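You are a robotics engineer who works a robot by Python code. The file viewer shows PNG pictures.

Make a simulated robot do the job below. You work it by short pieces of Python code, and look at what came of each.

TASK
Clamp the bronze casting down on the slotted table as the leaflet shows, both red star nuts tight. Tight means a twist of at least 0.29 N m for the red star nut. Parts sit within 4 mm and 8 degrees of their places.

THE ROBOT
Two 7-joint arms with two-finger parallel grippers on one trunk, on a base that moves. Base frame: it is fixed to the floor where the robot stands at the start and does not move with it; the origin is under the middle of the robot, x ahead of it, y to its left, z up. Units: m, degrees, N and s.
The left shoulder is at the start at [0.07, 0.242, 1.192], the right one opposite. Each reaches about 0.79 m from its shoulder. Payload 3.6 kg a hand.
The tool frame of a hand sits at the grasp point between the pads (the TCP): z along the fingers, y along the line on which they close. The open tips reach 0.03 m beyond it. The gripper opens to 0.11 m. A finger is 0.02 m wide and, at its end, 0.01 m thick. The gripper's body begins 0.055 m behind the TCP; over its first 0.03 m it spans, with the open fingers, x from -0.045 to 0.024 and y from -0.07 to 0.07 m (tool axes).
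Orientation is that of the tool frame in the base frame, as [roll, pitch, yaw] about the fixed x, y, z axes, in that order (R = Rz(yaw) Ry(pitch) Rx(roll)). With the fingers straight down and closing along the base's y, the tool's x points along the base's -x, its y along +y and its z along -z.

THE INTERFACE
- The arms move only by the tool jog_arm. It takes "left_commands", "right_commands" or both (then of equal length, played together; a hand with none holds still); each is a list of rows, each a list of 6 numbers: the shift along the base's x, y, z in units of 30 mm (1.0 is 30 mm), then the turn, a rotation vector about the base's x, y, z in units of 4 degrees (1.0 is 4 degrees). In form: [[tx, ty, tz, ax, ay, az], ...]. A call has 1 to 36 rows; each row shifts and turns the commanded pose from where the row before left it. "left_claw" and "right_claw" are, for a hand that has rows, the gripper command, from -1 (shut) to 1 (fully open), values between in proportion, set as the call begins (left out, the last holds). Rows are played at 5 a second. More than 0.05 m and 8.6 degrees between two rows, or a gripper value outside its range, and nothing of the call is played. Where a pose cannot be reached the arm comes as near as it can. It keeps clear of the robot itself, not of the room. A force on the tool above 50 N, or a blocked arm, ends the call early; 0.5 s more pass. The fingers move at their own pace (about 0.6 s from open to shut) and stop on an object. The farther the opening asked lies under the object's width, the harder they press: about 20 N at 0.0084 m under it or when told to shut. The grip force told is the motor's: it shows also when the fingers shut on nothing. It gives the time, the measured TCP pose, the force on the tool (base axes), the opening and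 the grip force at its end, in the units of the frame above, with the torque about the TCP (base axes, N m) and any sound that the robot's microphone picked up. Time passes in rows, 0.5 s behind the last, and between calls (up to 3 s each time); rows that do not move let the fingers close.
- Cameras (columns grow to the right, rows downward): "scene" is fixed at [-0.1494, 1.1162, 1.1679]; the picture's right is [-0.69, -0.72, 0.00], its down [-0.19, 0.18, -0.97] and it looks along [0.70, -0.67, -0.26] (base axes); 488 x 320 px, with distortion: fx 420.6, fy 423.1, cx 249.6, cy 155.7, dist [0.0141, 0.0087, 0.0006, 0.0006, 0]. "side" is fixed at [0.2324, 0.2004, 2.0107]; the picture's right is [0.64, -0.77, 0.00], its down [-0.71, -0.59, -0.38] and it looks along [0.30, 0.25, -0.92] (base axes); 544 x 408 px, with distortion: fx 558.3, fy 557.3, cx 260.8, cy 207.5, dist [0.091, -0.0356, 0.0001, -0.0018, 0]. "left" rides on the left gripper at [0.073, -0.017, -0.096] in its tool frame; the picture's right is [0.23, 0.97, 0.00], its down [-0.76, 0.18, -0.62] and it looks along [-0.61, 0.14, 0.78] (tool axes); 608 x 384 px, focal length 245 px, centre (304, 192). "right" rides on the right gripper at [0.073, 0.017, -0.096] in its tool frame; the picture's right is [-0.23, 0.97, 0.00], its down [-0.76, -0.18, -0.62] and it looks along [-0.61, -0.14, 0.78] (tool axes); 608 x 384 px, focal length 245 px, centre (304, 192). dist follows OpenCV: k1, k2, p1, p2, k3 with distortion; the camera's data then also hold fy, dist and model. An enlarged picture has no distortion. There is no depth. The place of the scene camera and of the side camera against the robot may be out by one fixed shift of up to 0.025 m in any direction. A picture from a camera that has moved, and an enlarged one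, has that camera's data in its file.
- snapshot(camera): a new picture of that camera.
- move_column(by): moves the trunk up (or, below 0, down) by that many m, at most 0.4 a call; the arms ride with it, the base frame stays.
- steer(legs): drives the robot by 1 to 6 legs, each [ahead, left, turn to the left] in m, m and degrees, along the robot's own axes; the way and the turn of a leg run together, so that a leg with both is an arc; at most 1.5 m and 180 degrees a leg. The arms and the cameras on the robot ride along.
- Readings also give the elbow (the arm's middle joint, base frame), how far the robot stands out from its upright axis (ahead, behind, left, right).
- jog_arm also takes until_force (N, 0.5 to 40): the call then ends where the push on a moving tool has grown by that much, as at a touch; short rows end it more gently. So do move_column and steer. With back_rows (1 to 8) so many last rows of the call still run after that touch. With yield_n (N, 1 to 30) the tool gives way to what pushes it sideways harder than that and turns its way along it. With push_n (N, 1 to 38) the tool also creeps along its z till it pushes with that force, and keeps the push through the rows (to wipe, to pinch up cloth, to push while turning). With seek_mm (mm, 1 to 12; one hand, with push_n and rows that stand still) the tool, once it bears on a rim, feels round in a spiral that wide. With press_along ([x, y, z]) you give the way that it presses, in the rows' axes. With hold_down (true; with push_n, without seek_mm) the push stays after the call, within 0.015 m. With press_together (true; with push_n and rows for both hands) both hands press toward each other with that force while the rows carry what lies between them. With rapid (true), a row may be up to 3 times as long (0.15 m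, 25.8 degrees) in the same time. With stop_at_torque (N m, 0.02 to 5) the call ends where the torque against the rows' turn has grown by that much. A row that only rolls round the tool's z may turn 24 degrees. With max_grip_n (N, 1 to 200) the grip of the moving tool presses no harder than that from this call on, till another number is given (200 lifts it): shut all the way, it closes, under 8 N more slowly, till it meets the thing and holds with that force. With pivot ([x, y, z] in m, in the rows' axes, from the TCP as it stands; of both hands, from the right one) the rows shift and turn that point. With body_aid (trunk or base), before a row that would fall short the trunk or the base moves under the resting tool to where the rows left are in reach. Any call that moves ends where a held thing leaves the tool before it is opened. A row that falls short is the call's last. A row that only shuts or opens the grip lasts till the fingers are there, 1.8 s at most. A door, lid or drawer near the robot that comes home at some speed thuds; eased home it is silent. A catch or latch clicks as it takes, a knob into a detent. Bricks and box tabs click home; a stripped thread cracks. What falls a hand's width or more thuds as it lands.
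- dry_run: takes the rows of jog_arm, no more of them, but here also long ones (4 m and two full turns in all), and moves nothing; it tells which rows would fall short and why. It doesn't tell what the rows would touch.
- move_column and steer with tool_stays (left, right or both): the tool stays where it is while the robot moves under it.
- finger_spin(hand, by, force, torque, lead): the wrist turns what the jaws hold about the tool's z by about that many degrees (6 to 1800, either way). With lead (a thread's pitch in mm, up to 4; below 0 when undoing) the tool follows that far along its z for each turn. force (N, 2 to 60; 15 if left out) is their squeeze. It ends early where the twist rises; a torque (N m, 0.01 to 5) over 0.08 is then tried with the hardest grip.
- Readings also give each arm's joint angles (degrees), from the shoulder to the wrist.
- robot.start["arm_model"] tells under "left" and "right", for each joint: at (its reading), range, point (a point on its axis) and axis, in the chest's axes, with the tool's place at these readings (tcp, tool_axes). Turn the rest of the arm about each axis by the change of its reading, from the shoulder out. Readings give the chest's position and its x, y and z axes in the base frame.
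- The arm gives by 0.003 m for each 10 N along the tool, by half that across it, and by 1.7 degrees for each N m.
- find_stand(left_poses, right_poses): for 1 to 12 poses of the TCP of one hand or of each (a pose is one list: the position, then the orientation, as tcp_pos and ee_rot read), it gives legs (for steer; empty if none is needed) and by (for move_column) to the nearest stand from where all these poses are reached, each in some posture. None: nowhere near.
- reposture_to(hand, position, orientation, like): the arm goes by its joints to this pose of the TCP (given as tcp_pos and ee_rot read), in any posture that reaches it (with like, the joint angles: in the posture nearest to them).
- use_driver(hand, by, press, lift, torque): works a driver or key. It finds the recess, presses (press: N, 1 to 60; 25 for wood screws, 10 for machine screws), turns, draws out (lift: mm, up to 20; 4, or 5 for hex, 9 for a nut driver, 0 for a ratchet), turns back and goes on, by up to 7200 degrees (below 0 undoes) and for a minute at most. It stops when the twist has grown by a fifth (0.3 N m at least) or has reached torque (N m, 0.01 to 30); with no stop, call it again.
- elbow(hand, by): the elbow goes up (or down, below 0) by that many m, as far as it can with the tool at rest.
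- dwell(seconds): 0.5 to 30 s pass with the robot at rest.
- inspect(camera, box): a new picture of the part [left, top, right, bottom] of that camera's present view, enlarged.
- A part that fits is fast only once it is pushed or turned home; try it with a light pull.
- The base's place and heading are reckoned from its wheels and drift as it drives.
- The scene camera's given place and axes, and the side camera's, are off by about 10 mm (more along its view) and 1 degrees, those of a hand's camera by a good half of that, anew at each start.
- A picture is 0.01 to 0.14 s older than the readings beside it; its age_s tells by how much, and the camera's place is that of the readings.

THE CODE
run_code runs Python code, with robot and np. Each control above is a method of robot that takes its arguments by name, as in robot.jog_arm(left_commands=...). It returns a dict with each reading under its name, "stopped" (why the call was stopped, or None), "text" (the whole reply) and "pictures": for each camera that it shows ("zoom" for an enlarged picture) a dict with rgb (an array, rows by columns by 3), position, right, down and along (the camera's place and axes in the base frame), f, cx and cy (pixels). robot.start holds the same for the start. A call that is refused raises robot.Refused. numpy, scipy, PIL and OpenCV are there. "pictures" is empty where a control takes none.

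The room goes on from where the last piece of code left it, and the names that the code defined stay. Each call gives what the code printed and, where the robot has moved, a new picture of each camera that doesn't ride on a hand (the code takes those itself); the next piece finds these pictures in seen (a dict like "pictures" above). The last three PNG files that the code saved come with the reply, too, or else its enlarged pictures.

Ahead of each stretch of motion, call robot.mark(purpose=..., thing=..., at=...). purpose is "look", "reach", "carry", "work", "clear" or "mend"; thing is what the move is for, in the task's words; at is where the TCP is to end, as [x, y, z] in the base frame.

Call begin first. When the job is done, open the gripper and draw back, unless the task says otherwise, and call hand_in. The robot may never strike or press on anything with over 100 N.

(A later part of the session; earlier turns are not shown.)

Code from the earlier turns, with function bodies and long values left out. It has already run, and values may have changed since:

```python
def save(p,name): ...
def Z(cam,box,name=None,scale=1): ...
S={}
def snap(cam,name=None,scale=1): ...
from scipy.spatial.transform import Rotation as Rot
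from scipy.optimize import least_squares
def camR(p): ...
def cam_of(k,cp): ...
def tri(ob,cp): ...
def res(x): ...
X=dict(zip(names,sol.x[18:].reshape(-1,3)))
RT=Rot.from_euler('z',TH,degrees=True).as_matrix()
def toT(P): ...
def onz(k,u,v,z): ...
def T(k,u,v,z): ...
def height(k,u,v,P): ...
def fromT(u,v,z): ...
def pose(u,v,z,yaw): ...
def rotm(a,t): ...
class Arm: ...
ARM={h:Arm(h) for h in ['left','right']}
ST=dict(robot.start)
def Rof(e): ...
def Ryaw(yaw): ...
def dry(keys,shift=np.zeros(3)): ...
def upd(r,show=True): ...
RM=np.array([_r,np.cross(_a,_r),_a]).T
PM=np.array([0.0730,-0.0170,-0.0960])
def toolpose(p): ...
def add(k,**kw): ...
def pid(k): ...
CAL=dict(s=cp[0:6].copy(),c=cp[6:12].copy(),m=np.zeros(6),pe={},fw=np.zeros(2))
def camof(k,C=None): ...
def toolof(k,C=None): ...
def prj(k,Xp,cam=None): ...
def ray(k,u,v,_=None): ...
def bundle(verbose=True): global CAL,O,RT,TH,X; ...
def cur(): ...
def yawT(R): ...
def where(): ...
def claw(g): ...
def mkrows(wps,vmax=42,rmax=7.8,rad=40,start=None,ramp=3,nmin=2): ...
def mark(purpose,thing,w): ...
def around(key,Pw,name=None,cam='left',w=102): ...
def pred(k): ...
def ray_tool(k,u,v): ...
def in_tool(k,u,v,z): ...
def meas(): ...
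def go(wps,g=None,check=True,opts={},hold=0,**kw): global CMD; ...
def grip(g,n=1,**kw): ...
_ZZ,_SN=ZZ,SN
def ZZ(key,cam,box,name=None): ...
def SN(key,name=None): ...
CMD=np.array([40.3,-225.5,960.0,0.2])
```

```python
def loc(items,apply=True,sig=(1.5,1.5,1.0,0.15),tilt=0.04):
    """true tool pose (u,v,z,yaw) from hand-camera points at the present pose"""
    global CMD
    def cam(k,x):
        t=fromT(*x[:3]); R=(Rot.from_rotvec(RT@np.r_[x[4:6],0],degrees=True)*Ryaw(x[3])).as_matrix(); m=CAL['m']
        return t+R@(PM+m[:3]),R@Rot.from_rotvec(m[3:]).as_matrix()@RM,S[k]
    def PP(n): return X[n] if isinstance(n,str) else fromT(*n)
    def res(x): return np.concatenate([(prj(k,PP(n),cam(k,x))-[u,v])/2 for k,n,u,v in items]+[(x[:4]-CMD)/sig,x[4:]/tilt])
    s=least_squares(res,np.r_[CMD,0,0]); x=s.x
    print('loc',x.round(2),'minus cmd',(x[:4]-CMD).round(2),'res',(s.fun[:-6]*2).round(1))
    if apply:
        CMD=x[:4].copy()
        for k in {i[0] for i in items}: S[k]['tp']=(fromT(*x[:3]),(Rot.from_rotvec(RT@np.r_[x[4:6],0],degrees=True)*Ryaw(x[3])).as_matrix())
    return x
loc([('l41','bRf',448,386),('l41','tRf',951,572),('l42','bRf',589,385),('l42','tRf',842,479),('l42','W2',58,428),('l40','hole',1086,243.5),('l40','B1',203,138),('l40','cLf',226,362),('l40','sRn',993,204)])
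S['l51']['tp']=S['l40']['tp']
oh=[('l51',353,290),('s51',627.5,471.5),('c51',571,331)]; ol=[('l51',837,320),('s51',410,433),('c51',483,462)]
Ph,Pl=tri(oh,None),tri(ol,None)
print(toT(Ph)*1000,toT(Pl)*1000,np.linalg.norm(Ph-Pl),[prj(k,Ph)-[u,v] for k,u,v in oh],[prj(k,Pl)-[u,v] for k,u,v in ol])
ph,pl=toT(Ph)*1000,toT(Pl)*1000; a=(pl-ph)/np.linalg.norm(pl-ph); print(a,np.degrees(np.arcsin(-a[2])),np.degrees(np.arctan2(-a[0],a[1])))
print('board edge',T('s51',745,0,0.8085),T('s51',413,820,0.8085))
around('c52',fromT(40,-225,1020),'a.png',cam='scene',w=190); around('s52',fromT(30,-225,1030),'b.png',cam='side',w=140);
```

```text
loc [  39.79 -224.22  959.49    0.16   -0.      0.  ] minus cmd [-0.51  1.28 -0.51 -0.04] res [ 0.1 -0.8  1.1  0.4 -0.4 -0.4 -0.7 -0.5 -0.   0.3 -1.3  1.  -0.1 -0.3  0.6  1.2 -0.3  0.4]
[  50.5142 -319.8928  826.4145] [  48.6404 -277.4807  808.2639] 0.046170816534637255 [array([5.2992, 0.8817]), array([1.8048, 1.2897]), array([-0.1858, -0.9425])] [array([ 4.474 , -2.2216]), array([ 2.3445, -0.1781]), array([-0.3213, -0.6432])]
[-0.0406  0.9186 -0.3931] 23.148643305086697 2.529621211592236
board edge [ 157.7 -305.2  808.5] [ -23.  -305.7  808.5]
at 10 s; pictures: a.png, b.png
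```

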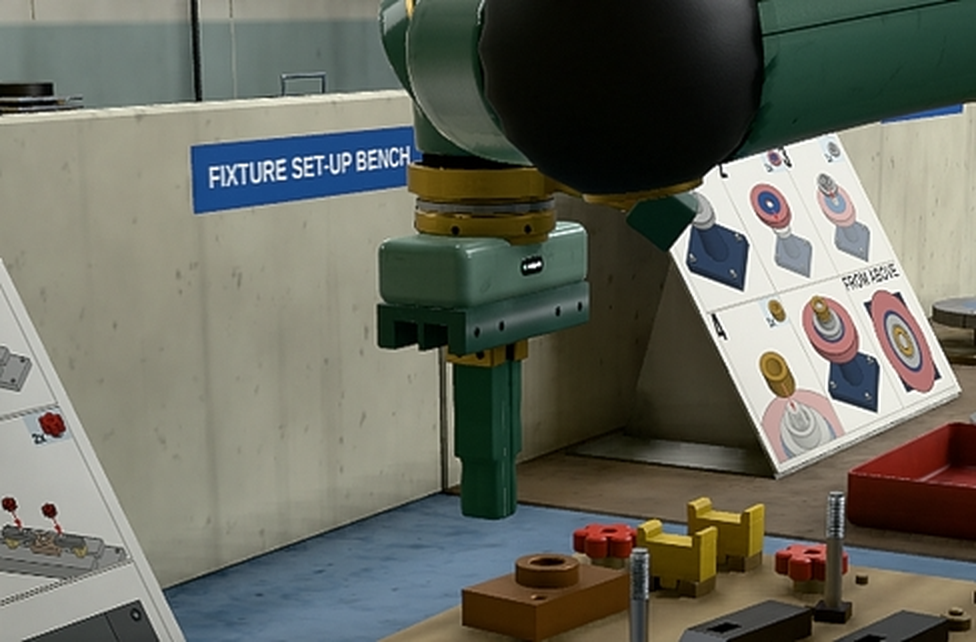

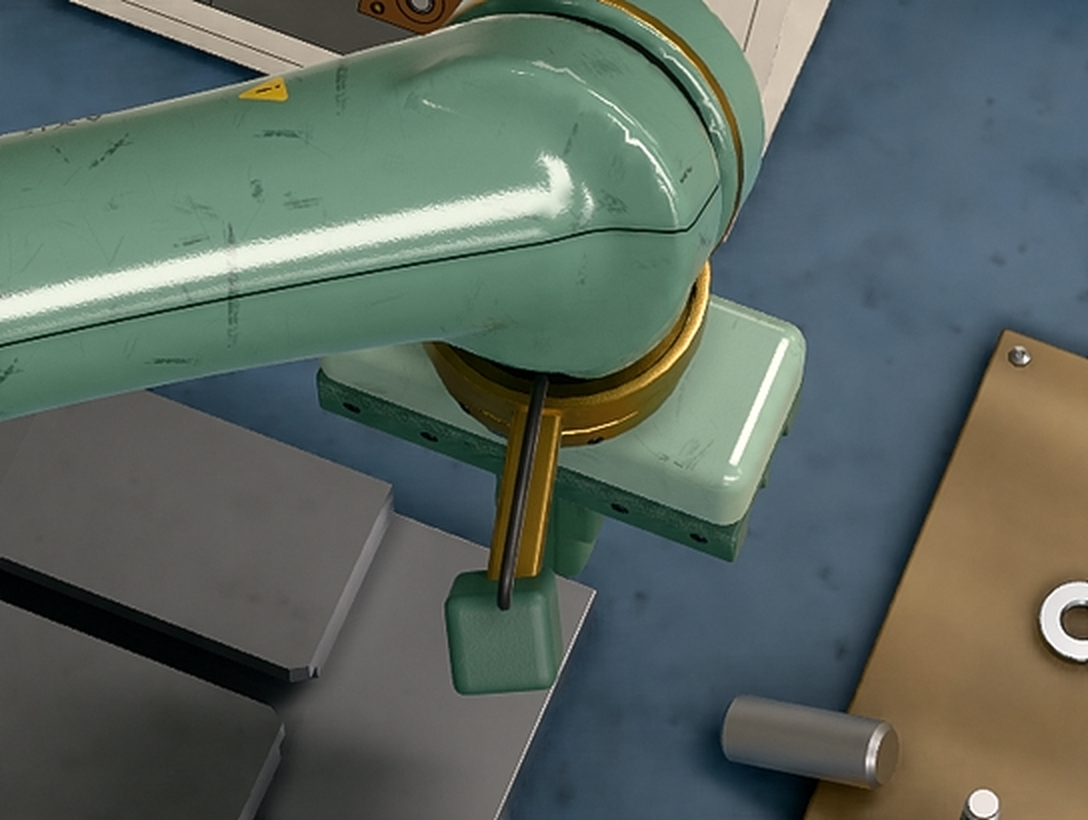

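```python
def R5(w): return Ryaw(w[3])*Rot.from_euler('y',w[4] if len(w)>4 else 0,degrees=True)
PITCH=0.0
def mkrows(wps,vmax=42,rmax=7.8,rad=40,ramp=3,nmin=2):
    W=[np.r_[CMD,PITCH]]+[np.array(list(w)+[0]*(5-len(w)),float) for w in wps]
    pts=[W[0]]
    for i in range(1,len(W)-1):
        a,b,c=W[i-1],W[i],W[i+1]; la=np.linalg.norm((b-a)[:3]); lc=np.linalg.norm((c-b)[:3])
        r=rad[i-1] if hasattr(rad,'__len__') else rad
        p1=b+(a-b)*min(r/la,1.0 if i==1 else 0.5); p2=b+(c-b)*min(r/lc,1.0 if i==len(W)-2 else 0.5)
        for s in np.linspace(0,1,12): pts.append((1-s)**2*p1+2*s*(1-s)*b+s*s*p2)
    pts.append(W[-1]); pts=np.array(pts); d=np.diff(pts,axis=0)
    cost=np.maximum(np.linalg.norm(d[:,:3],axis=1)/vmax,np.linalg.norm(d[:,3:],axis=1)/rmax)+1e-9; L=np.r_[0,np.cumsum(cost)]
    n=nmin
    while True:
        i=np.arange(n)+0.5; w=np.minimum(1,np.minimum(i,n-i)/ramp) if ramp else np.ones(n)
        if w.sum()>=L[-1]: break
        n+=1
    s=np.cumsum(w)/w.sum()*L[-1]; Q=np.array([np.interp(s,L,pts[:,j]) for j in range(5)]).T
    rows=[]; p,R=fromT(*W[0][:3]),R5(W[0])
    for q in Q:
        p2=fromT(*q[:3]); R2=R5(q)
        rows.append([float(x) for x in np.r_[(p2-p)/0.03,(R2*R.inv()).as_rotvec(degrees=True)/4]]); p,R=p2,R2
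    return rows
def meas():
    t,R=cur(); Py=Rot.from_euler('y',-PITCH,degrees=True)
    a=np.r_[toT(t)*1000,yawT(R*Py)[0]]; b=np.r_[toT(ST['left_tcp_pos'])*1000,yawT(Rof(ST['left_ee_rot'])*Py)[0]]
    for x in (a,b): x[3]=(x[3]-CMD[3]+180)%360-180+CMD[3]
    return (a+b)/2
def go(wps,g=None,check=True,opts={},hold=0,**kw):
    global CMD,PITCH
    rows=mkrows(wps,**kw)+[[0]*6]*hold; assert len(rows)<=36,len(rows)
    if check:
        d=robot.dry_run(left_commands=rows)
        if 'every row is in reach' not in d['text']: raise RuntimeError(d['text'])
    a=dict(left_commands=rows,**opts)
    if g is not None: a['left_claw']=claw(g)
    r=robot.jog_arm(**a); print(len(rows),'rows',end=' '); upd(r); w=wps[-1]; CMD=np.array(w[:4],float); PITCH=float(w[4]) if len(w)>4 else 0.0
    m=meas(); r['at']=m
    print('   meas',m.round(1),'meas-cmd',(m-CMD).round(1))
    if r['stopped']:
        print('   !! stopped; CMD set to measured'); CMD=m.copy()
        if not opts: raise RuntimeError(r['stopped'])
    return r
def ZZ(key,cam,box,name=None):
    p=_ZZ(key,cam,box,name)
    if cam=='left': p['tp']=(fromT(*CMD[:3]),R5(np.r_[CMD,PITCH]).as_matrix())
    return p
def SN(key,name=None):
    p=_SN(key,name); p['tp']=(fromT(*CMD[:3]),R5(np.r_[CMD,PITCH]).as_matrix()); return p
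def loc(items,apply=True,sig=(1.5,1.5,1.0,0.15),tilt=0.05,also=()):
    global CMD
    def tp(x): return fromT(*x[:3]),(Rot.from_rotvec(RT@np.r_[x[4:6],0],degrees=True)*R5(np.r_[x[:4],PITCH])).as_matrix()
    def cam(k,x):
        t,R=tp(x); m=CAL['m']
        return t+R@(PM+m[:3]),R@Rot.from_rotvec(m[3:]).as_matrix()@RM,S[k]
    def PP(n): return X[n] if isinstance(n,str) else fromT(*n)
    def res(x): return np.concatenate([(prj(k,PP(n),cam(k,x))-[u,v])/2 for k,n,u,v in items]+[(x[:4]-CMD)/sig,x[4:]/tilt])
    s=least_squares(res,np.r_[CMD,0,0]); x=s.x
    print('loc',x.round(2),'minus cmd',(x[:4]-CMD).round(2),'res',(s.fun[:-6]*2).round(1))
    for k in {i[0] for i in items}|set(also): S[k]['tp']=tp(x)
    if apply: CMD=x[:4].copy()
    return x
def dry5(keys):
    p,R=fromT(*CMD[:3]),R5(np.r_[CMD,PITCH]); rows=[]
    for w in keys:
        p2=fromT(*w[:3]); R2=R5(w); rows.append(list((p2-p)/0.03)+list((R2*R.inv()).as_rotvec(degrees=True)/4)); p,R=p2,R2
    return robot.dry_run(left_commands=rows)['text']
G=ph+12*a; yw=-87.5
zt=RT.T@R5([0,0,0,yw,12]).as_matrix()[:,2]; TP=G-21.5*zt; print(G,zt,TP)
zp=RT.T@R5([0,0,0,0,-54.9]).as_matrix()[:,2]; TS=np.array([0,0,854.9])-21.5*zp; print(zp,TS)
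t=dry5([(*(TP+[0,0,32]),yw,12),(*TP,yw,12),(*(TP+[0,10,70]),yw,12),(*(TS+[0,0,70]),0,-54.9),(*TS,0,-54.9)]); print(t)
if 'every' in t:
    mark('mend','locating pin',TP)
    r=go([(*(TP+[0,0,70]),yw,12),(*(TP+[0,0,30]),yw,12)],g=40,rad=30)
    SN('l60','a.png'); around('l61',fromT(*G),'b.png',w=200); around('c61',fromT(40,-330,860),'c.png',cam='scene',w=110); pred('l60'); pred('l61'); print(prj('l61',Ph),prj('l61',Pl))
```

```text
[  50.0272 -308.8697  821.697 ] [-0.0091  0.2077 -0.9781] [  50.2222 -313.3355  842.7272]
[ 0.8181 -0.     -0.575 ] [-17.5902   0.     867.2626]
every row is in reach
15 rows t 13.2 stop: None | T [  51.2 -315.5  871.9] rot [-87.5    0.74  12.08] F [0.2, 0.1, -0.2] M [-0.02, -0.03, 0.01] gap 0.04 g 0.1 q [48.7, 50.8, -52.4, 111.3, 109.0, -137.2, 29.0] {"left joints allow a turn about the tool's z of": [210.0, -150.0]}
   meas [  50.8 -315.3  871.4  -87.4] meas-cmd [ 0.6 -1.9 -1.3  0.1]
l60 {'bRf': (729.8, 42.3), 'W1': (213.9, 365.3), 'W2': (710.4, 449.5), 'B1': (466.8, 525.3), 'pin': (572.1, 654.0), 'cLn': (689.0, 551.0), 'cLf': (796.0, 582.7), 'cRn': (604.9, 673.4), 'cRf': (701.1, 694.9), 'boss': (701.3, 653.0), 'chole': (691.8, 577.4), 'scLn': (82.0, 184.0), 'N1': (425.4, 762.7), 'S2tn': (363.8, 632.4), 'S2tf': (425.8, 648.0), 'S1tn': (190.1, 637.4), 'S1tf': (259.2, 651.0), 'S1kn': (201.7, 513.9), 'S1kf': (280.2, 533.3), 'S2kn': (414.1, 513.9), 'S2kf': (483.8, 535.9), 'H1nl': (532.9, 751.3), 'H1fl': (617.7, 759.2), 'H1b': (537.2, 690.9), 'H2b': (513.4, 759.1)}
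l61 {}
[590.2346 493.2729] [665.8045  85.2384]
at 13 s; pictures: scene, side, a.png, b.png, c.png
```

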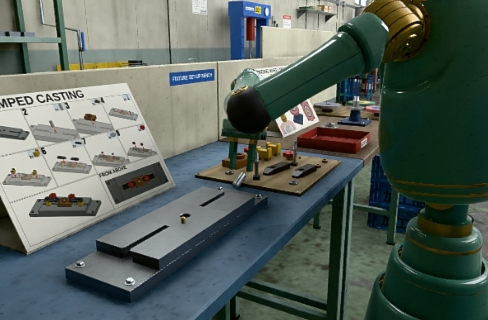

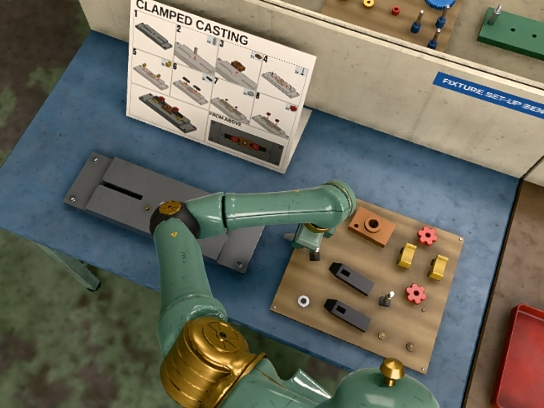

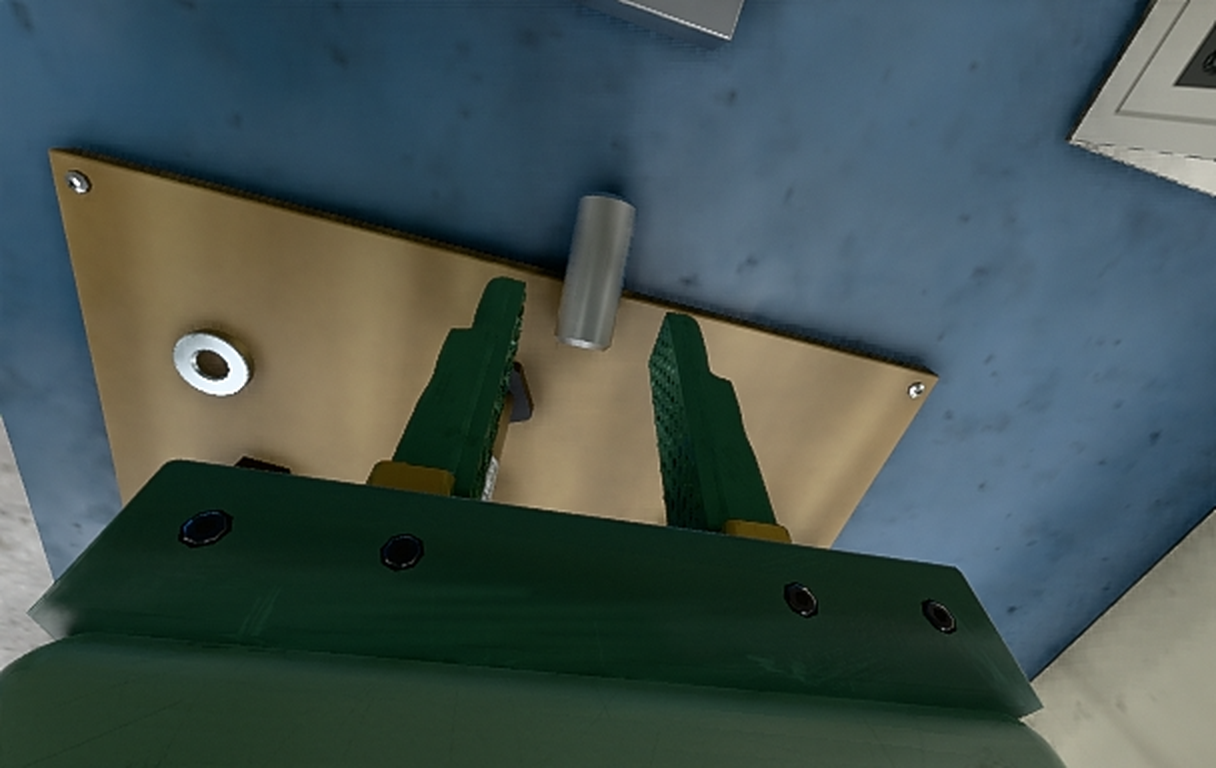

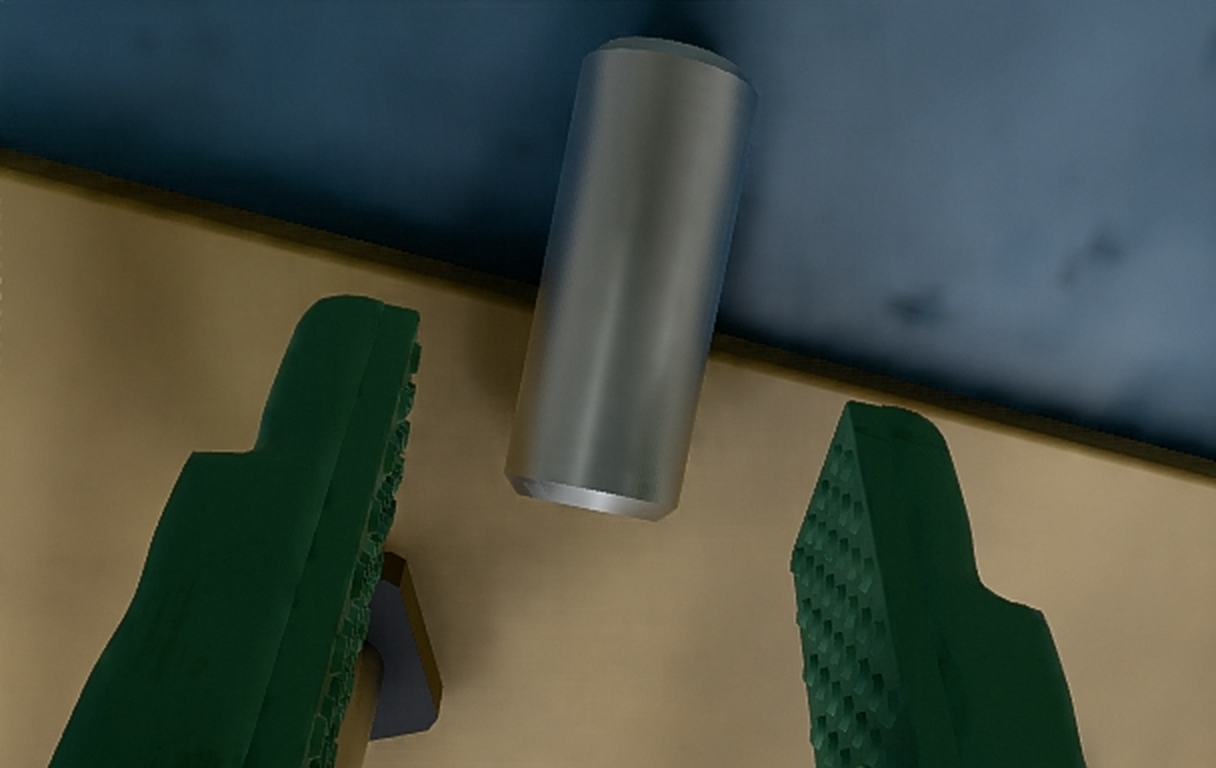

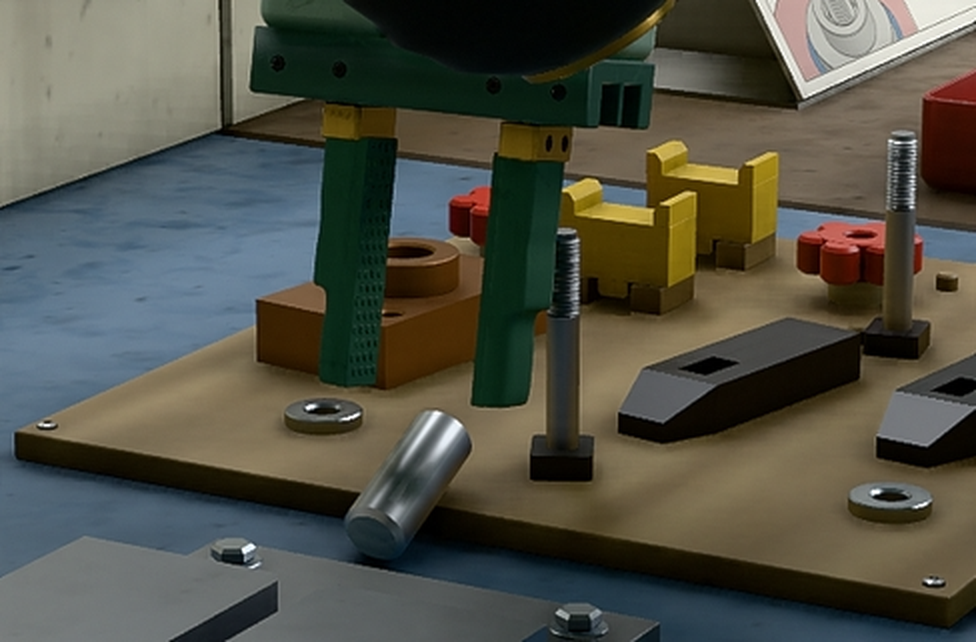

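```python
loc([('l61',tuple(ph),592,490),('l61',tuple(pl),670,78),('l60','bRf',729,41),('l60','W1',211,365),('l60','scLn',78,182)])
r=go([(*TP,yw,12)],vmax=10,ramp=0,opts=dict(until_force=4))
if not r['stopped']:
    r=grip(0,n=2)
around('l62',fromT(*G),'b.png',w=200); around('c62',fromT(40,-330,860),'c.png',cam='scene',w=110);  print(prj('l62',Ph),prj('l62',Pl))
```

```text
loc [  50.21 -314.08  871.98  -87.49    0.     -0.01] minus cmd [-0.02 -0.75 -0.75  0.01] res [-0.  -0.2 -1.9  1.4  2.6 -2.2  1.3 -0.7  1.3 -0.4]
3 rows t 14.8 stop: None | T [  50.8 -314.2  844. ] rot [-87.5    0.73  11.98] F [1.4, 0.5, 0.2] M [0.01, 0.01, -0.03] gap 0.04 g 0.0 q [43.2, 48.5, -49.4, 108.9, 102.0, -134.5, 24.5] {"left joints allow a turn about the tool's z of": [200.0, -150.0]}
   meas [  51.1 -313.9  843.1  -87.4] meas-cmd [ 0.9 -0.6  0.3  0.1]
t 15.7 stop: None | T [  51.1 -314.2  843.5] rot [-87.5    0.74  12.08] F [0.9, 0.0, 1.0] M [0.01, -0.02, 0.0] gap 0.019 g 20.3 q [43.2, 48.4, -49.4, 108.8, 101.9, -134.5, 24.4] {'left_mean force': [0.07, 0.2, 0.02], 'right_mean force': [0.13, -0.13, 0.06], "left joints allow a turn about the tool's z of": [200.0, -150.0]}
   meas [  51.4 -314.   842.6  -87.4] meas-cmd [ 1.2 -0.6 -0.1  0.1]
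[586.3844 509.725 ] [676.3932  25.9368]
at 16 s; pictures: scene, side, b.png, c.png
```

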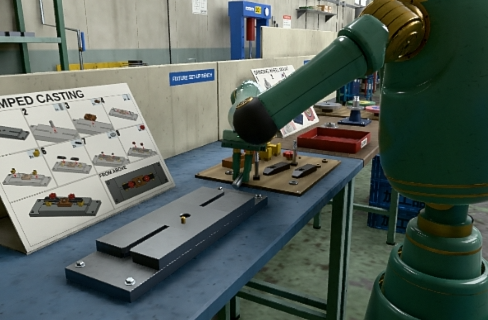

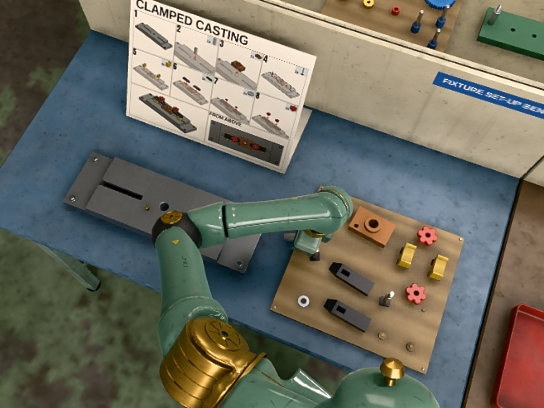

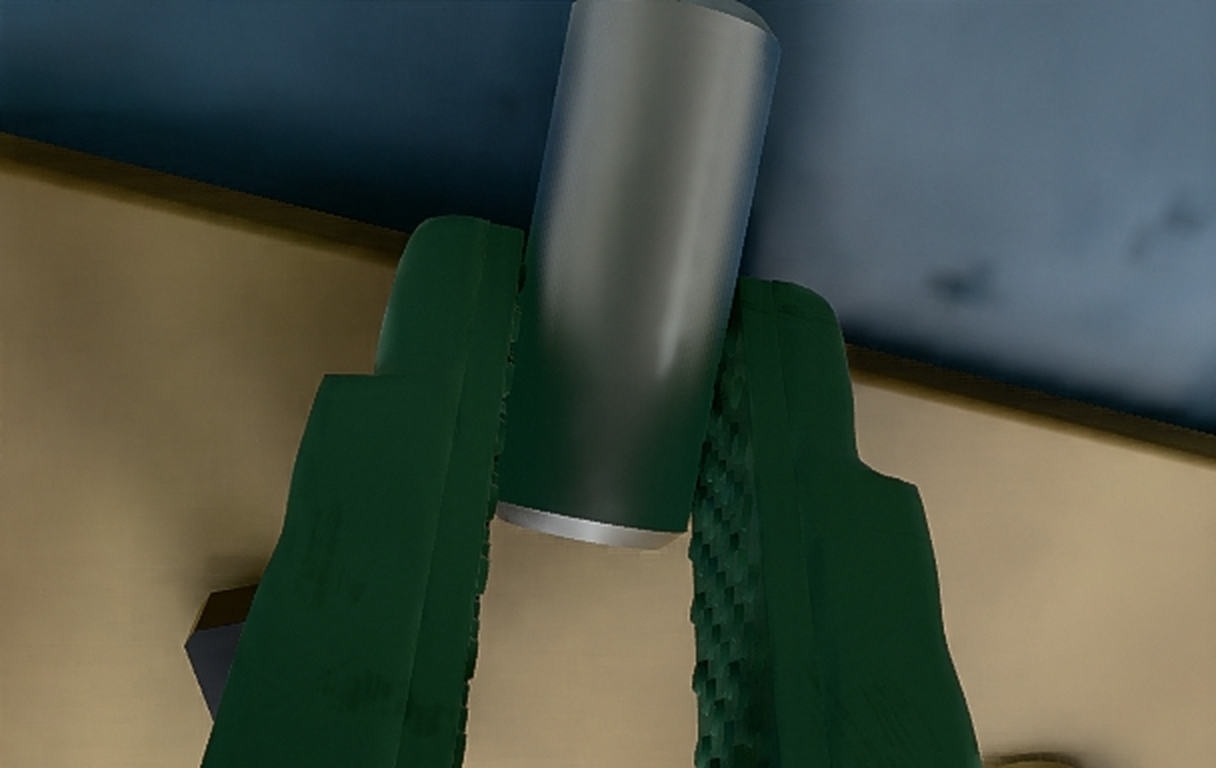

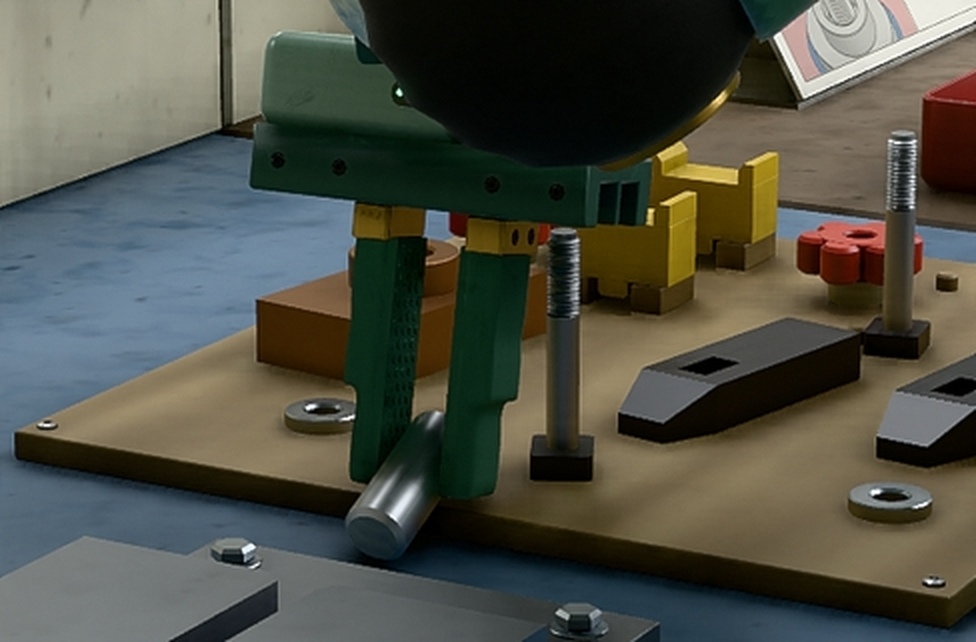

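```python
mark('carry','locating pin',TS)
r=go([(*(TP+[0,8,75]),yw,12),(*(TS+[0,0,62]),0,-54.9),(*(TS+[0,0,32]),0,-54.9)],rad=[40,25],vmax=32)
SN('l70','a.png'); around('l71',fromT(0,5,865),'b.png',w=230); around('c71',fromT(0,0,865),'c.png',cam='scene',w=82); pred('l70'); pred('l71'); pred('c71')
for k in ['l71','c71']: print(prj(k,fromT(0,0,852.9)),prj(k,fromT(0,0,898.9)))
```

```text
20 rows t 20.0 stop: None | T [-17.8  -1.2 900.9] rot [ -0.42 -55.    -0.35] F [0.2, 0.4, -1.6] M [0.01, 0.03, 0.01] gap 0.019 g 20.1 q [24.4, 114.3, -91.8, 119.0, 101.6, 49.9, -25.8] {"left joints allow a turn about the tool's z of": [150.0, -200.0]}
   meas [-17.7  -0.1 900.6  -0.2] meas-cmd [-0.1 -0.1  1.3 -0.2]
l70 {'bLf': (1051.2, 291.7), 'tLf': (925.2, 306.2), 'tRf': (178.2, 135.5), 'hole': (621.6, 173.6), 'sLn': (809.3, 212.3), 'sLf': (788.4, 222.9), 'sRn': (416.0, 113.8), 'sRf': (427.3, 134.2), 'brass': (742.5, 222.6)}
l71 {'hole': (612.2, 137.0), 'sLn': (1108.2, 239.4), 'sLf': (1053.1, 267.3), 'sRf': (98.7, 32.9), 'brass': (931.9, 266.5)}
c71 {'bRf': (889.8, 138.5), 'tRf': (708.7, 135.0), 'hole': (502.9, 478.7), 'sLn': (317.2, 607.4), 'sLf': (255.9, 591.4), 'sRn': (722.5, 376.4), 'sRf': (664.4, 364.0), 'brass': (479.3, 500.5)}
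[587.9108 267.0401] [509.6921 686.1623]
[499.9012 399.9488] [489.9507 135.6335]
at 20 s; pictures: scene, side, a.png, b.png, c.png
```

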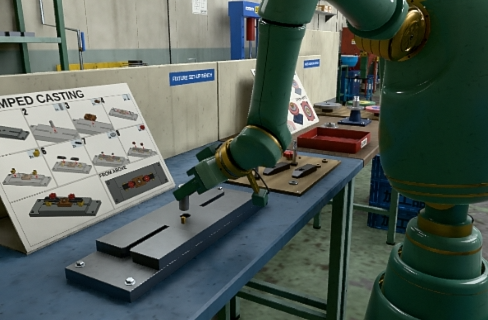

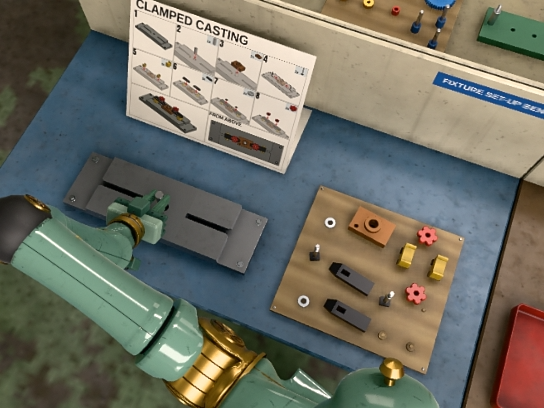

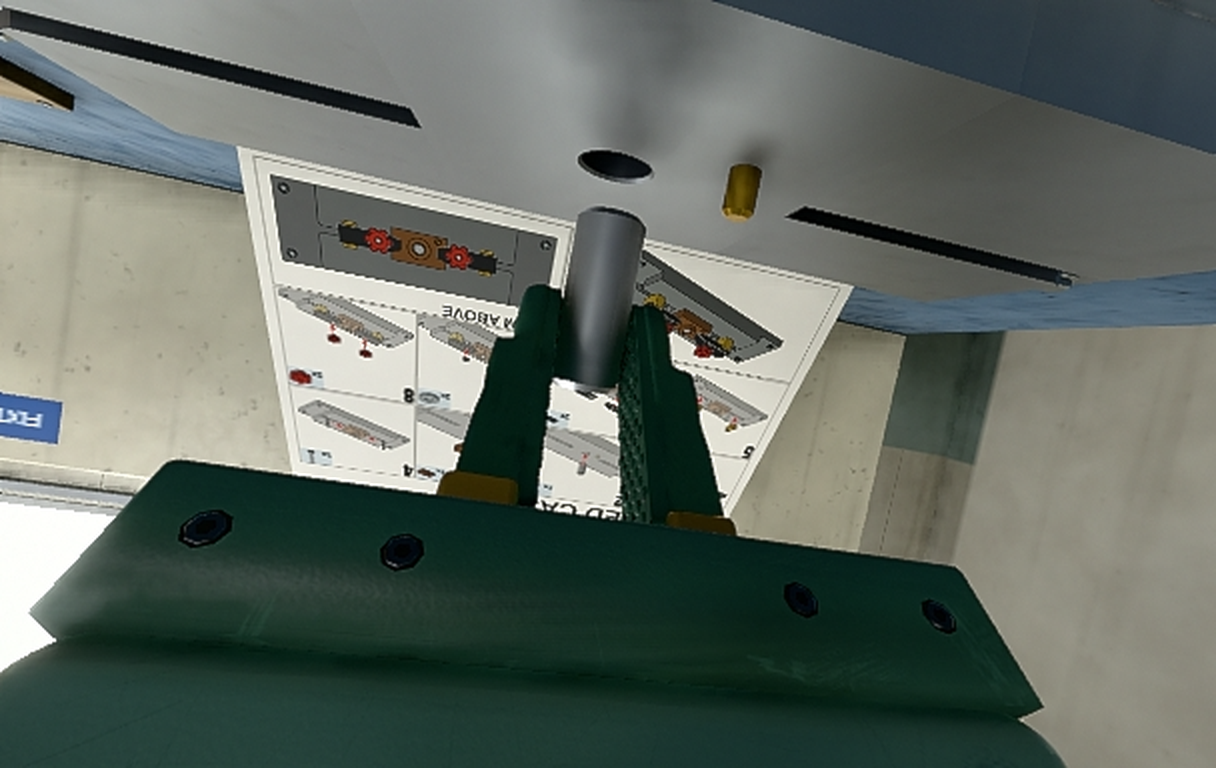

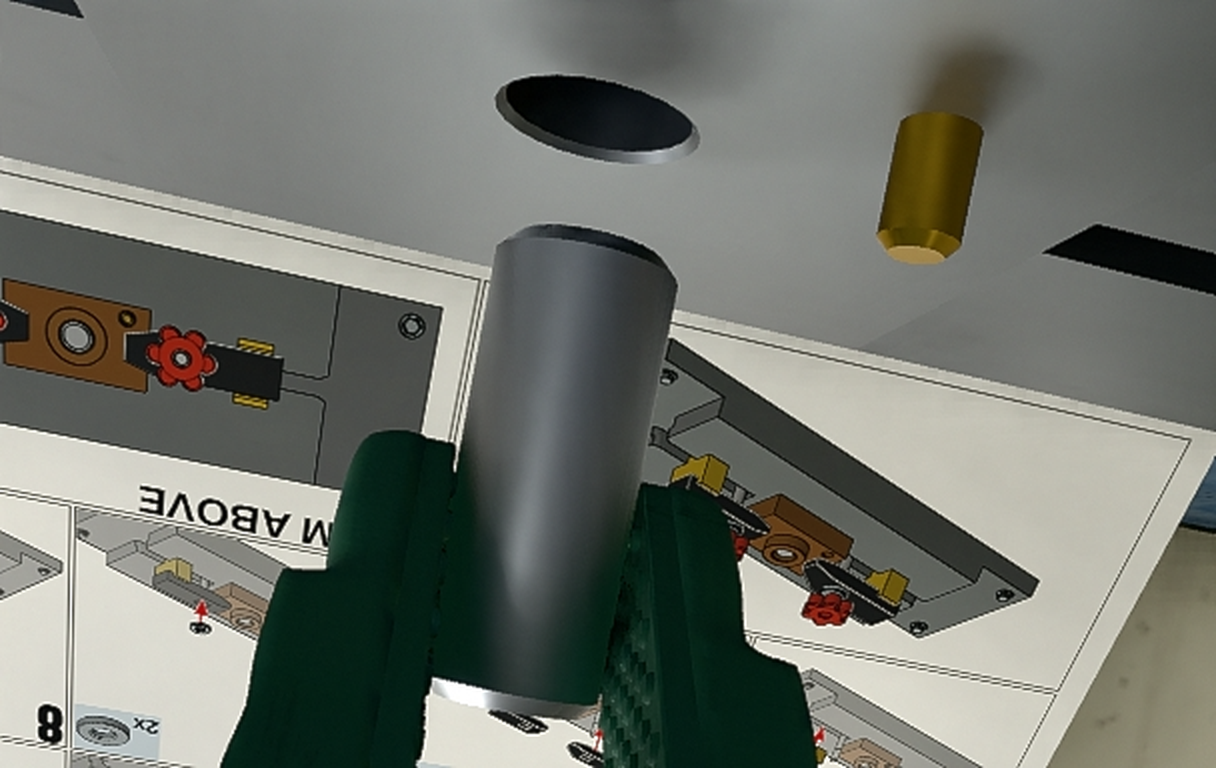

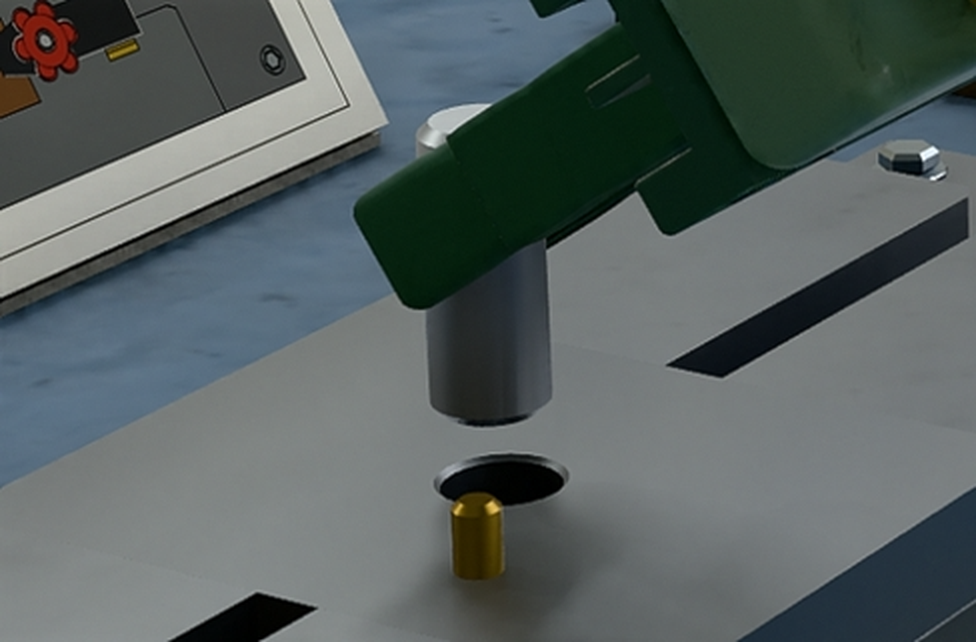

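```python
c0=CMD.copy()
x=loc([('l71','hole',597.5,120),('l71','brass',917,255),('l71','sLn',1096,224),('l71','sLf',1042,253),('l71','sRf',85,18),('l70','sRn',411,108),('l70','tRf',176,131),('l70','tLf',922,302)],apply=False)
ol=[('l71',587.5,265.5),('c71',492.3,397)]; oh=[('l71',516,691),('c71',479,133)]
Ph,Pl=tri(oh,None),tri(ol,None)
print(toT(Ph)*1000,toT(Pl)*1000,np.linalg.norm(Ph-Pl),[prj(k,Ph)-[u,v] for k,u,v in oh],[prj(k,Pl)-[u,v] for k,u,v in ol])
around('s71',fromT(0,0,880),'a.png',cam='side',w=92); pred('s71'); print(prj('s71',Ph+[0,0,0.002]))
```

```text
loc [-17.82   1.68 900.47  -0.04  -0.    -0.02] minus cmd [-0.23  1.68  1.21 -0.04] res [ 1.4  2.6  0.3 -4.5 -0.3  1.3 -0.5  1.3 -0.1  0.3 -0.8 -0.3 -1.5  0.4  0.6  0.9]
[  0.1237   2.5738 900.3321] [  0.2715   1.6269 853.8845] 0.046457456087130554 [array([ 1.1238, -1.6454]), array([ 0.3046, -1.3243])] [array([-0.2274,  0.4611]), array([0.0318, 0.324 ])]
s71 {'hole': (576.0, 506.1), 'sLn': (305.0, 430.6), 'sLf': (333.5, 376.7), 'sRn': (824.1, 635.0), 'sRf': (851.2, 579.2), 'brass': (373.9, 511.9)}
[507.5748 366.8855]
at 20 s; pictures: a.png
```

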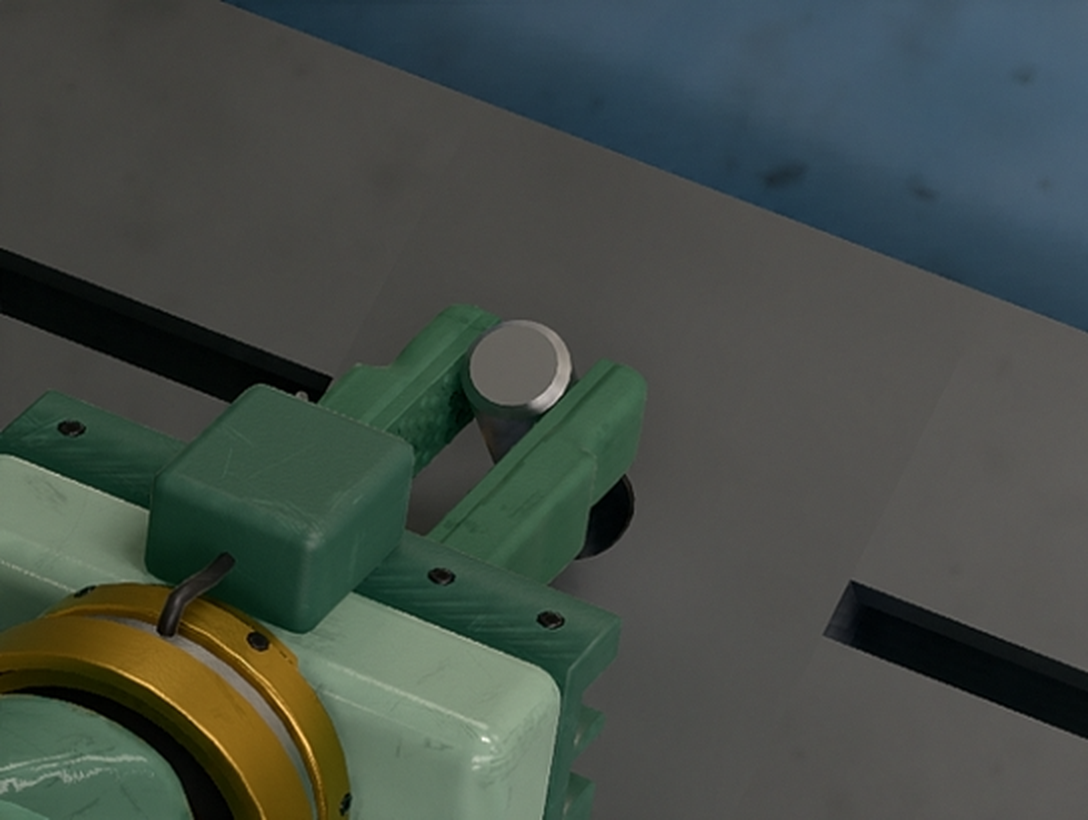

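```python
CMD=x[:4].copy()
r=go([(-18.2,0.1,892,0,-54.9),(-18.2,0.1,865.5,0,-54.9)],rad=2,vmax=4,ramp=0,opts=dict(until_force=6))
around('l72',fromT(0,5,855),'b.png',w=230); around('c72',fromT(0,0,865),'c.png',cam='scene',w=82); print(prj('c72',fromT(0,0,868.9)))
```

```text
9 rows t 22.7 stop: stopped in row 9 (left hand): the force on the tool changed by as much as was asked; the commanded pose now lies on the row's line, as far along as the tool got | T [-17.   -2.7 868.1] rot [ -0.28 -55.    -0.17] F [-0.2, 0.6, 1.3] M [0.02, 0.02, -0.01] gap 0.019 g 20.0 q [23.9, 108.2, -93.0, 114.9, 101.6, 52.9, -28.4] {"left joints allow a turn about the tool's z of": [140.0, -200.0], 'stopped in row 9 (left hand)': "the force on the tool changed by as much as was asked; the commanded pose now lies on the row's line, as far along as the tool got"}
   meas [-17.2  -2.4 867.8  -0.2] meas-cmd [ 1.  -2.5  2.3 -0.2]
   !! stopped; CMD set to measured
[496.4728 308.8787]
at 23 s; pictures: scene, side, b.png, c.png
```

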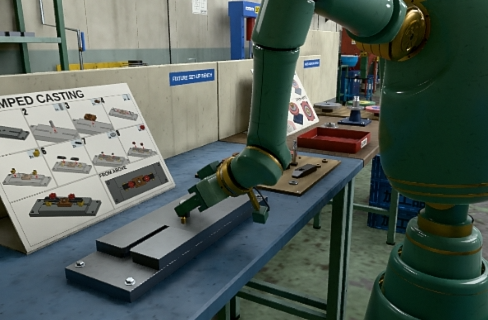

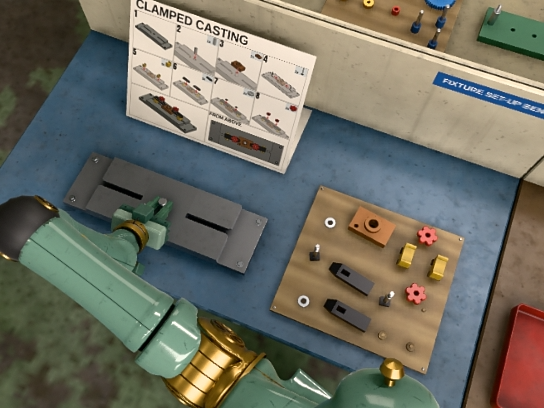

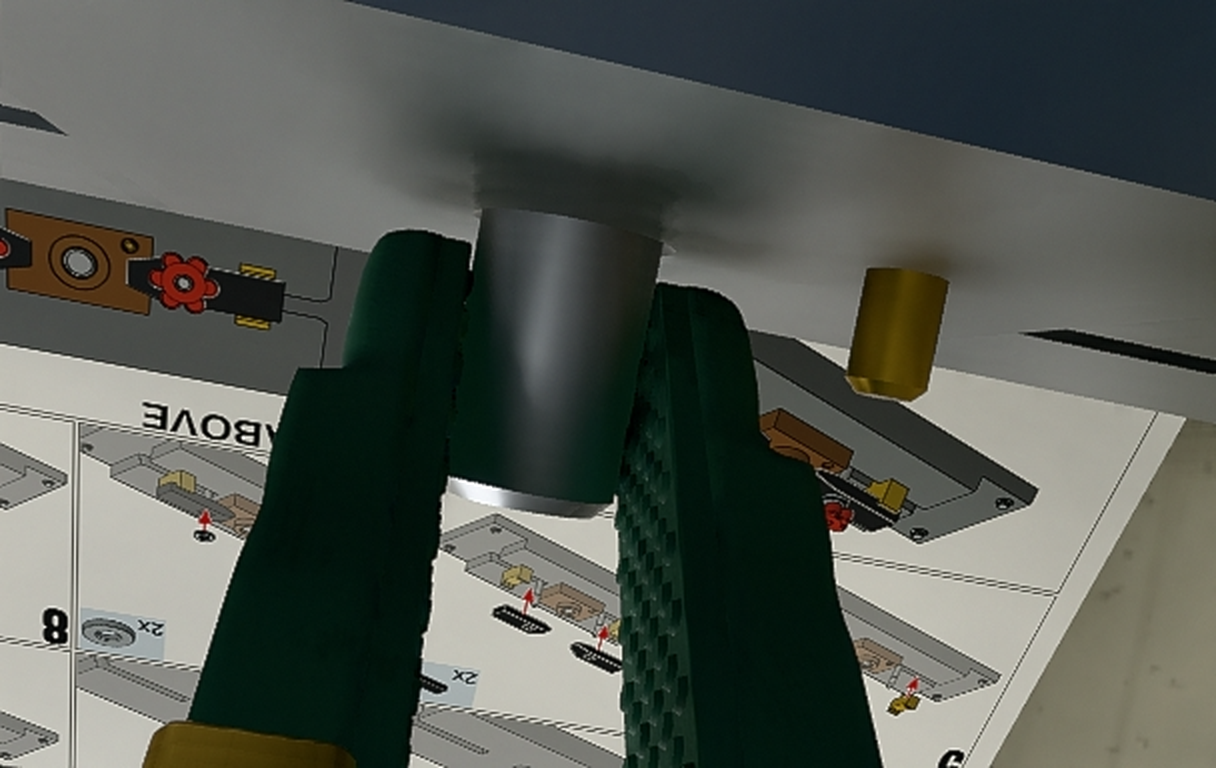

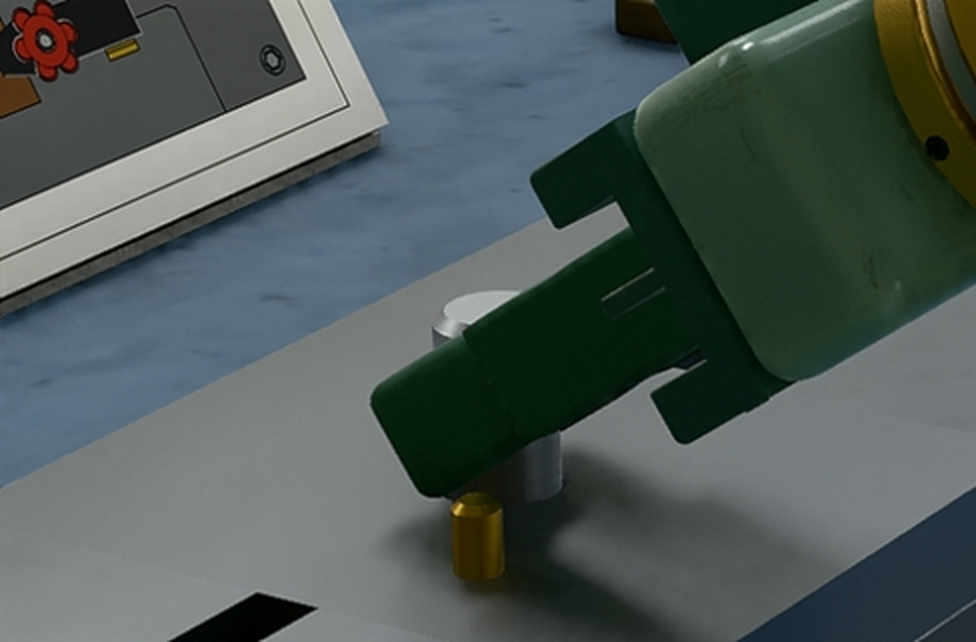

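```python
CMD=np.array([-18.0,0.1,867.7,0.0])
cc=np.mean([toT(X[n]) for n in ['cLn','cLf','cRn','cRf']],0)*1000
d=toT(X['cLn'])-toT(X['cRn'])+toT(X['cLf'])-toT(X['cRf']); cy=np.degrees(np.arctan2(-d[0],d[1])); print(cc,cy)
wps=[(-25,0,945,0,-50),(cc[0]-25,cc[1]+40,960,cy,0),(cc[0],cc[1],885,cy,0)]
def dry_after(wps,keys,**kw):
    rows=mkrows(wps,**kw); p,R=fromT(*wps[-1][:3]),R5(wps[-1])
    for w in keys:
        p2=fromT(*w[:3]); R2=R5(w); rows.append(list((p2-p)/0.03)+list((R2*R.inv()).as_rotvec(degrees=True)/4)); p,R=p2,R2
    return robot.dry_run(left_commands=rows)['text']
t1=dry_after(wps,[(139,-449,842,-8),(28,-354,880,26),(0,180,980,0),(0,180,890,0),(99,-610,950,0),(99,-610,855,0),(-68,-470,842,-98),(0,-200,950,0),(0,90,950,90),(0,90,895,90)]); print(t1)
if 'every' in t1:
    mark('clear','locating pin',(-25,0,945))
    grip(32)
    mark('reach','bronze casting',(cc[0],cc[1],841))
    r=go(wps,g=110,rad=[45,50])
    SN('l80','a.png'); around('l81',fromT(*cc),'b.png',w=200); pred('l80'); pred('l81'); around('c81',fromT(0,0,865),'c.png',cam='scene',w=82); print(prj('c81',fromT(0,0,868.9)))
```

```text
[ 139.1648 -449.2864  830.5494] -8.493341415253832
left hand would fall short: row 8, 9, 10, 11, 12, 13, 14, 15, 16, 17, 18, 19, 20 (row 8: joint 2, 5 at its end (1 is at the shoulder); short by 0.012 m and 2.0 degrees; another posture of the arm reaches the last pose; with body_aid the robot looks for a place from which the rows are in reach)
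at 23 s; pictures: scene, side
```

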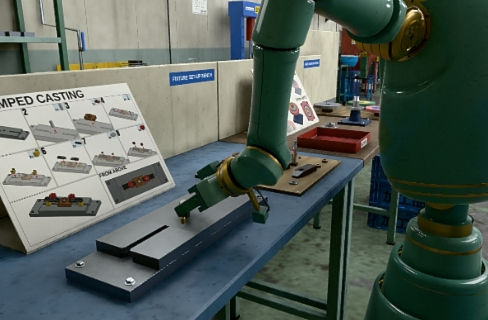

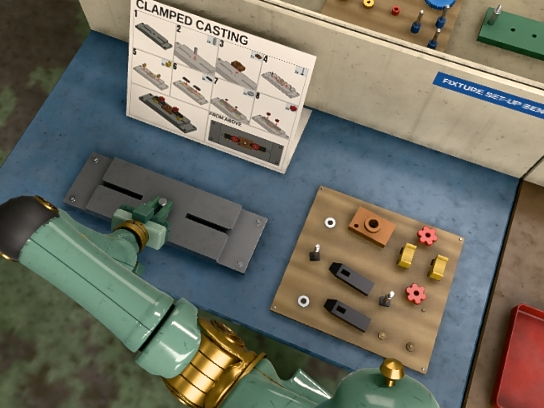

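```python
keys=[(139,-449,842,-8),(28,-354,880,26),(0,180,980,0),(0,180,890,0),(99,-610,950,0),(99,-610,855,0),(-68,-470,842,-98),(0,-200,950,0),(0,90,950,90),(0,90,895,90)]
end=[(cc[0]-15,cc[1]+30,955,cy,0),(cc[0],cc[1],885,cy,0)]
cands={'a':[(-18,0,925,0,-48),(30,-60,950,0,-10)],'b':[(-18,0,925,0,-48),(10,-20,945,0,0)],'c':[(-18,0,925,0,-52),(25,-200,945,-50,-12)],'d':[(-18,0,925,0,-50),(60,-150,945,-20,-15)]}
for k,c in cands.items():
    try: print(k,len(mkrows(c+end)),dry_after(c+end,keys))
    except Exception as e: print(k,e)
A=ARM['left']; Cc=np.array(ST['chest axes']).T; pc=np.array(ST['chest position'])
q0=np.array(ST['left_joint angles']); q1,e=A.ik(Cc.T@(fromT(139,-449,960)-pc),Cc.T@Ryaw(cy).as_matrix(),[65,38,-62,103,111,-126,117]); print(q1,e)
for s in np.linspace(0,1,8): print(toT(Cc@A.fk(q0+(q1-q0)*s)[0]+pc))
```

```text
a 19 left hand would fall short: row 17, 18, 19, 20, 21 (row 17: joint 1, 2 at its end (1 is at the shoulder); short by 0.018 m and 0.0 degrees; another posture of the arm reaches the last pose; with body_aid the robot looks for a place from which the rows are in reach)
b 22 left hand would fall short: row 20, 21, 22, 23, 24 (row 20: joint 1, 2 at its end (1 is at the shoulder); short by 0.021 m and 0.0 degrees; another posture of the arm reaches the last pose; with body_aid the robot looks for a place from which the rows are in reach)
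c 20 left hand would fall short: row 18, 19, 20, 21, 22 (row 18: joint 1, 2 at its end (1 is at the shoulder); short by 0.02 m and 0.0 degrees; another posture of the arm reaches the last pose; with body_aid the robot looks for a place from which the rows are in reach)
d 18 left hand would fall short: row 16, 17, 18, 19, 20 (row 16: joint 1, 2 at its end (1 is at the shoulder); short by 0.02 m and 0.0 degrees; another posture of the arm reaches the last pose; with body_aid the robot looks for a place from which the rows are in reach)
[  72.8799   32.1535  -59.1541   86.8744  115.4937 -131.8267  102.4062] 5.473881655524541e-06
[-0.0172 -0.0012  0.8696]
[ 0.0137 -0.1018  0.8121]
[ 0.0346 -0.199   0.7859]
[ 0.0489 -0.2819  0.7857]
[ 0.0621 -0.3457  0.8056]
[ 0.0798 -0.3909  0.8416]
[ 0.1055 -0.4227  0.8926]
[ 0.139  -0.4489  0.96  ]
at 23 s; pictures: scene, side
```

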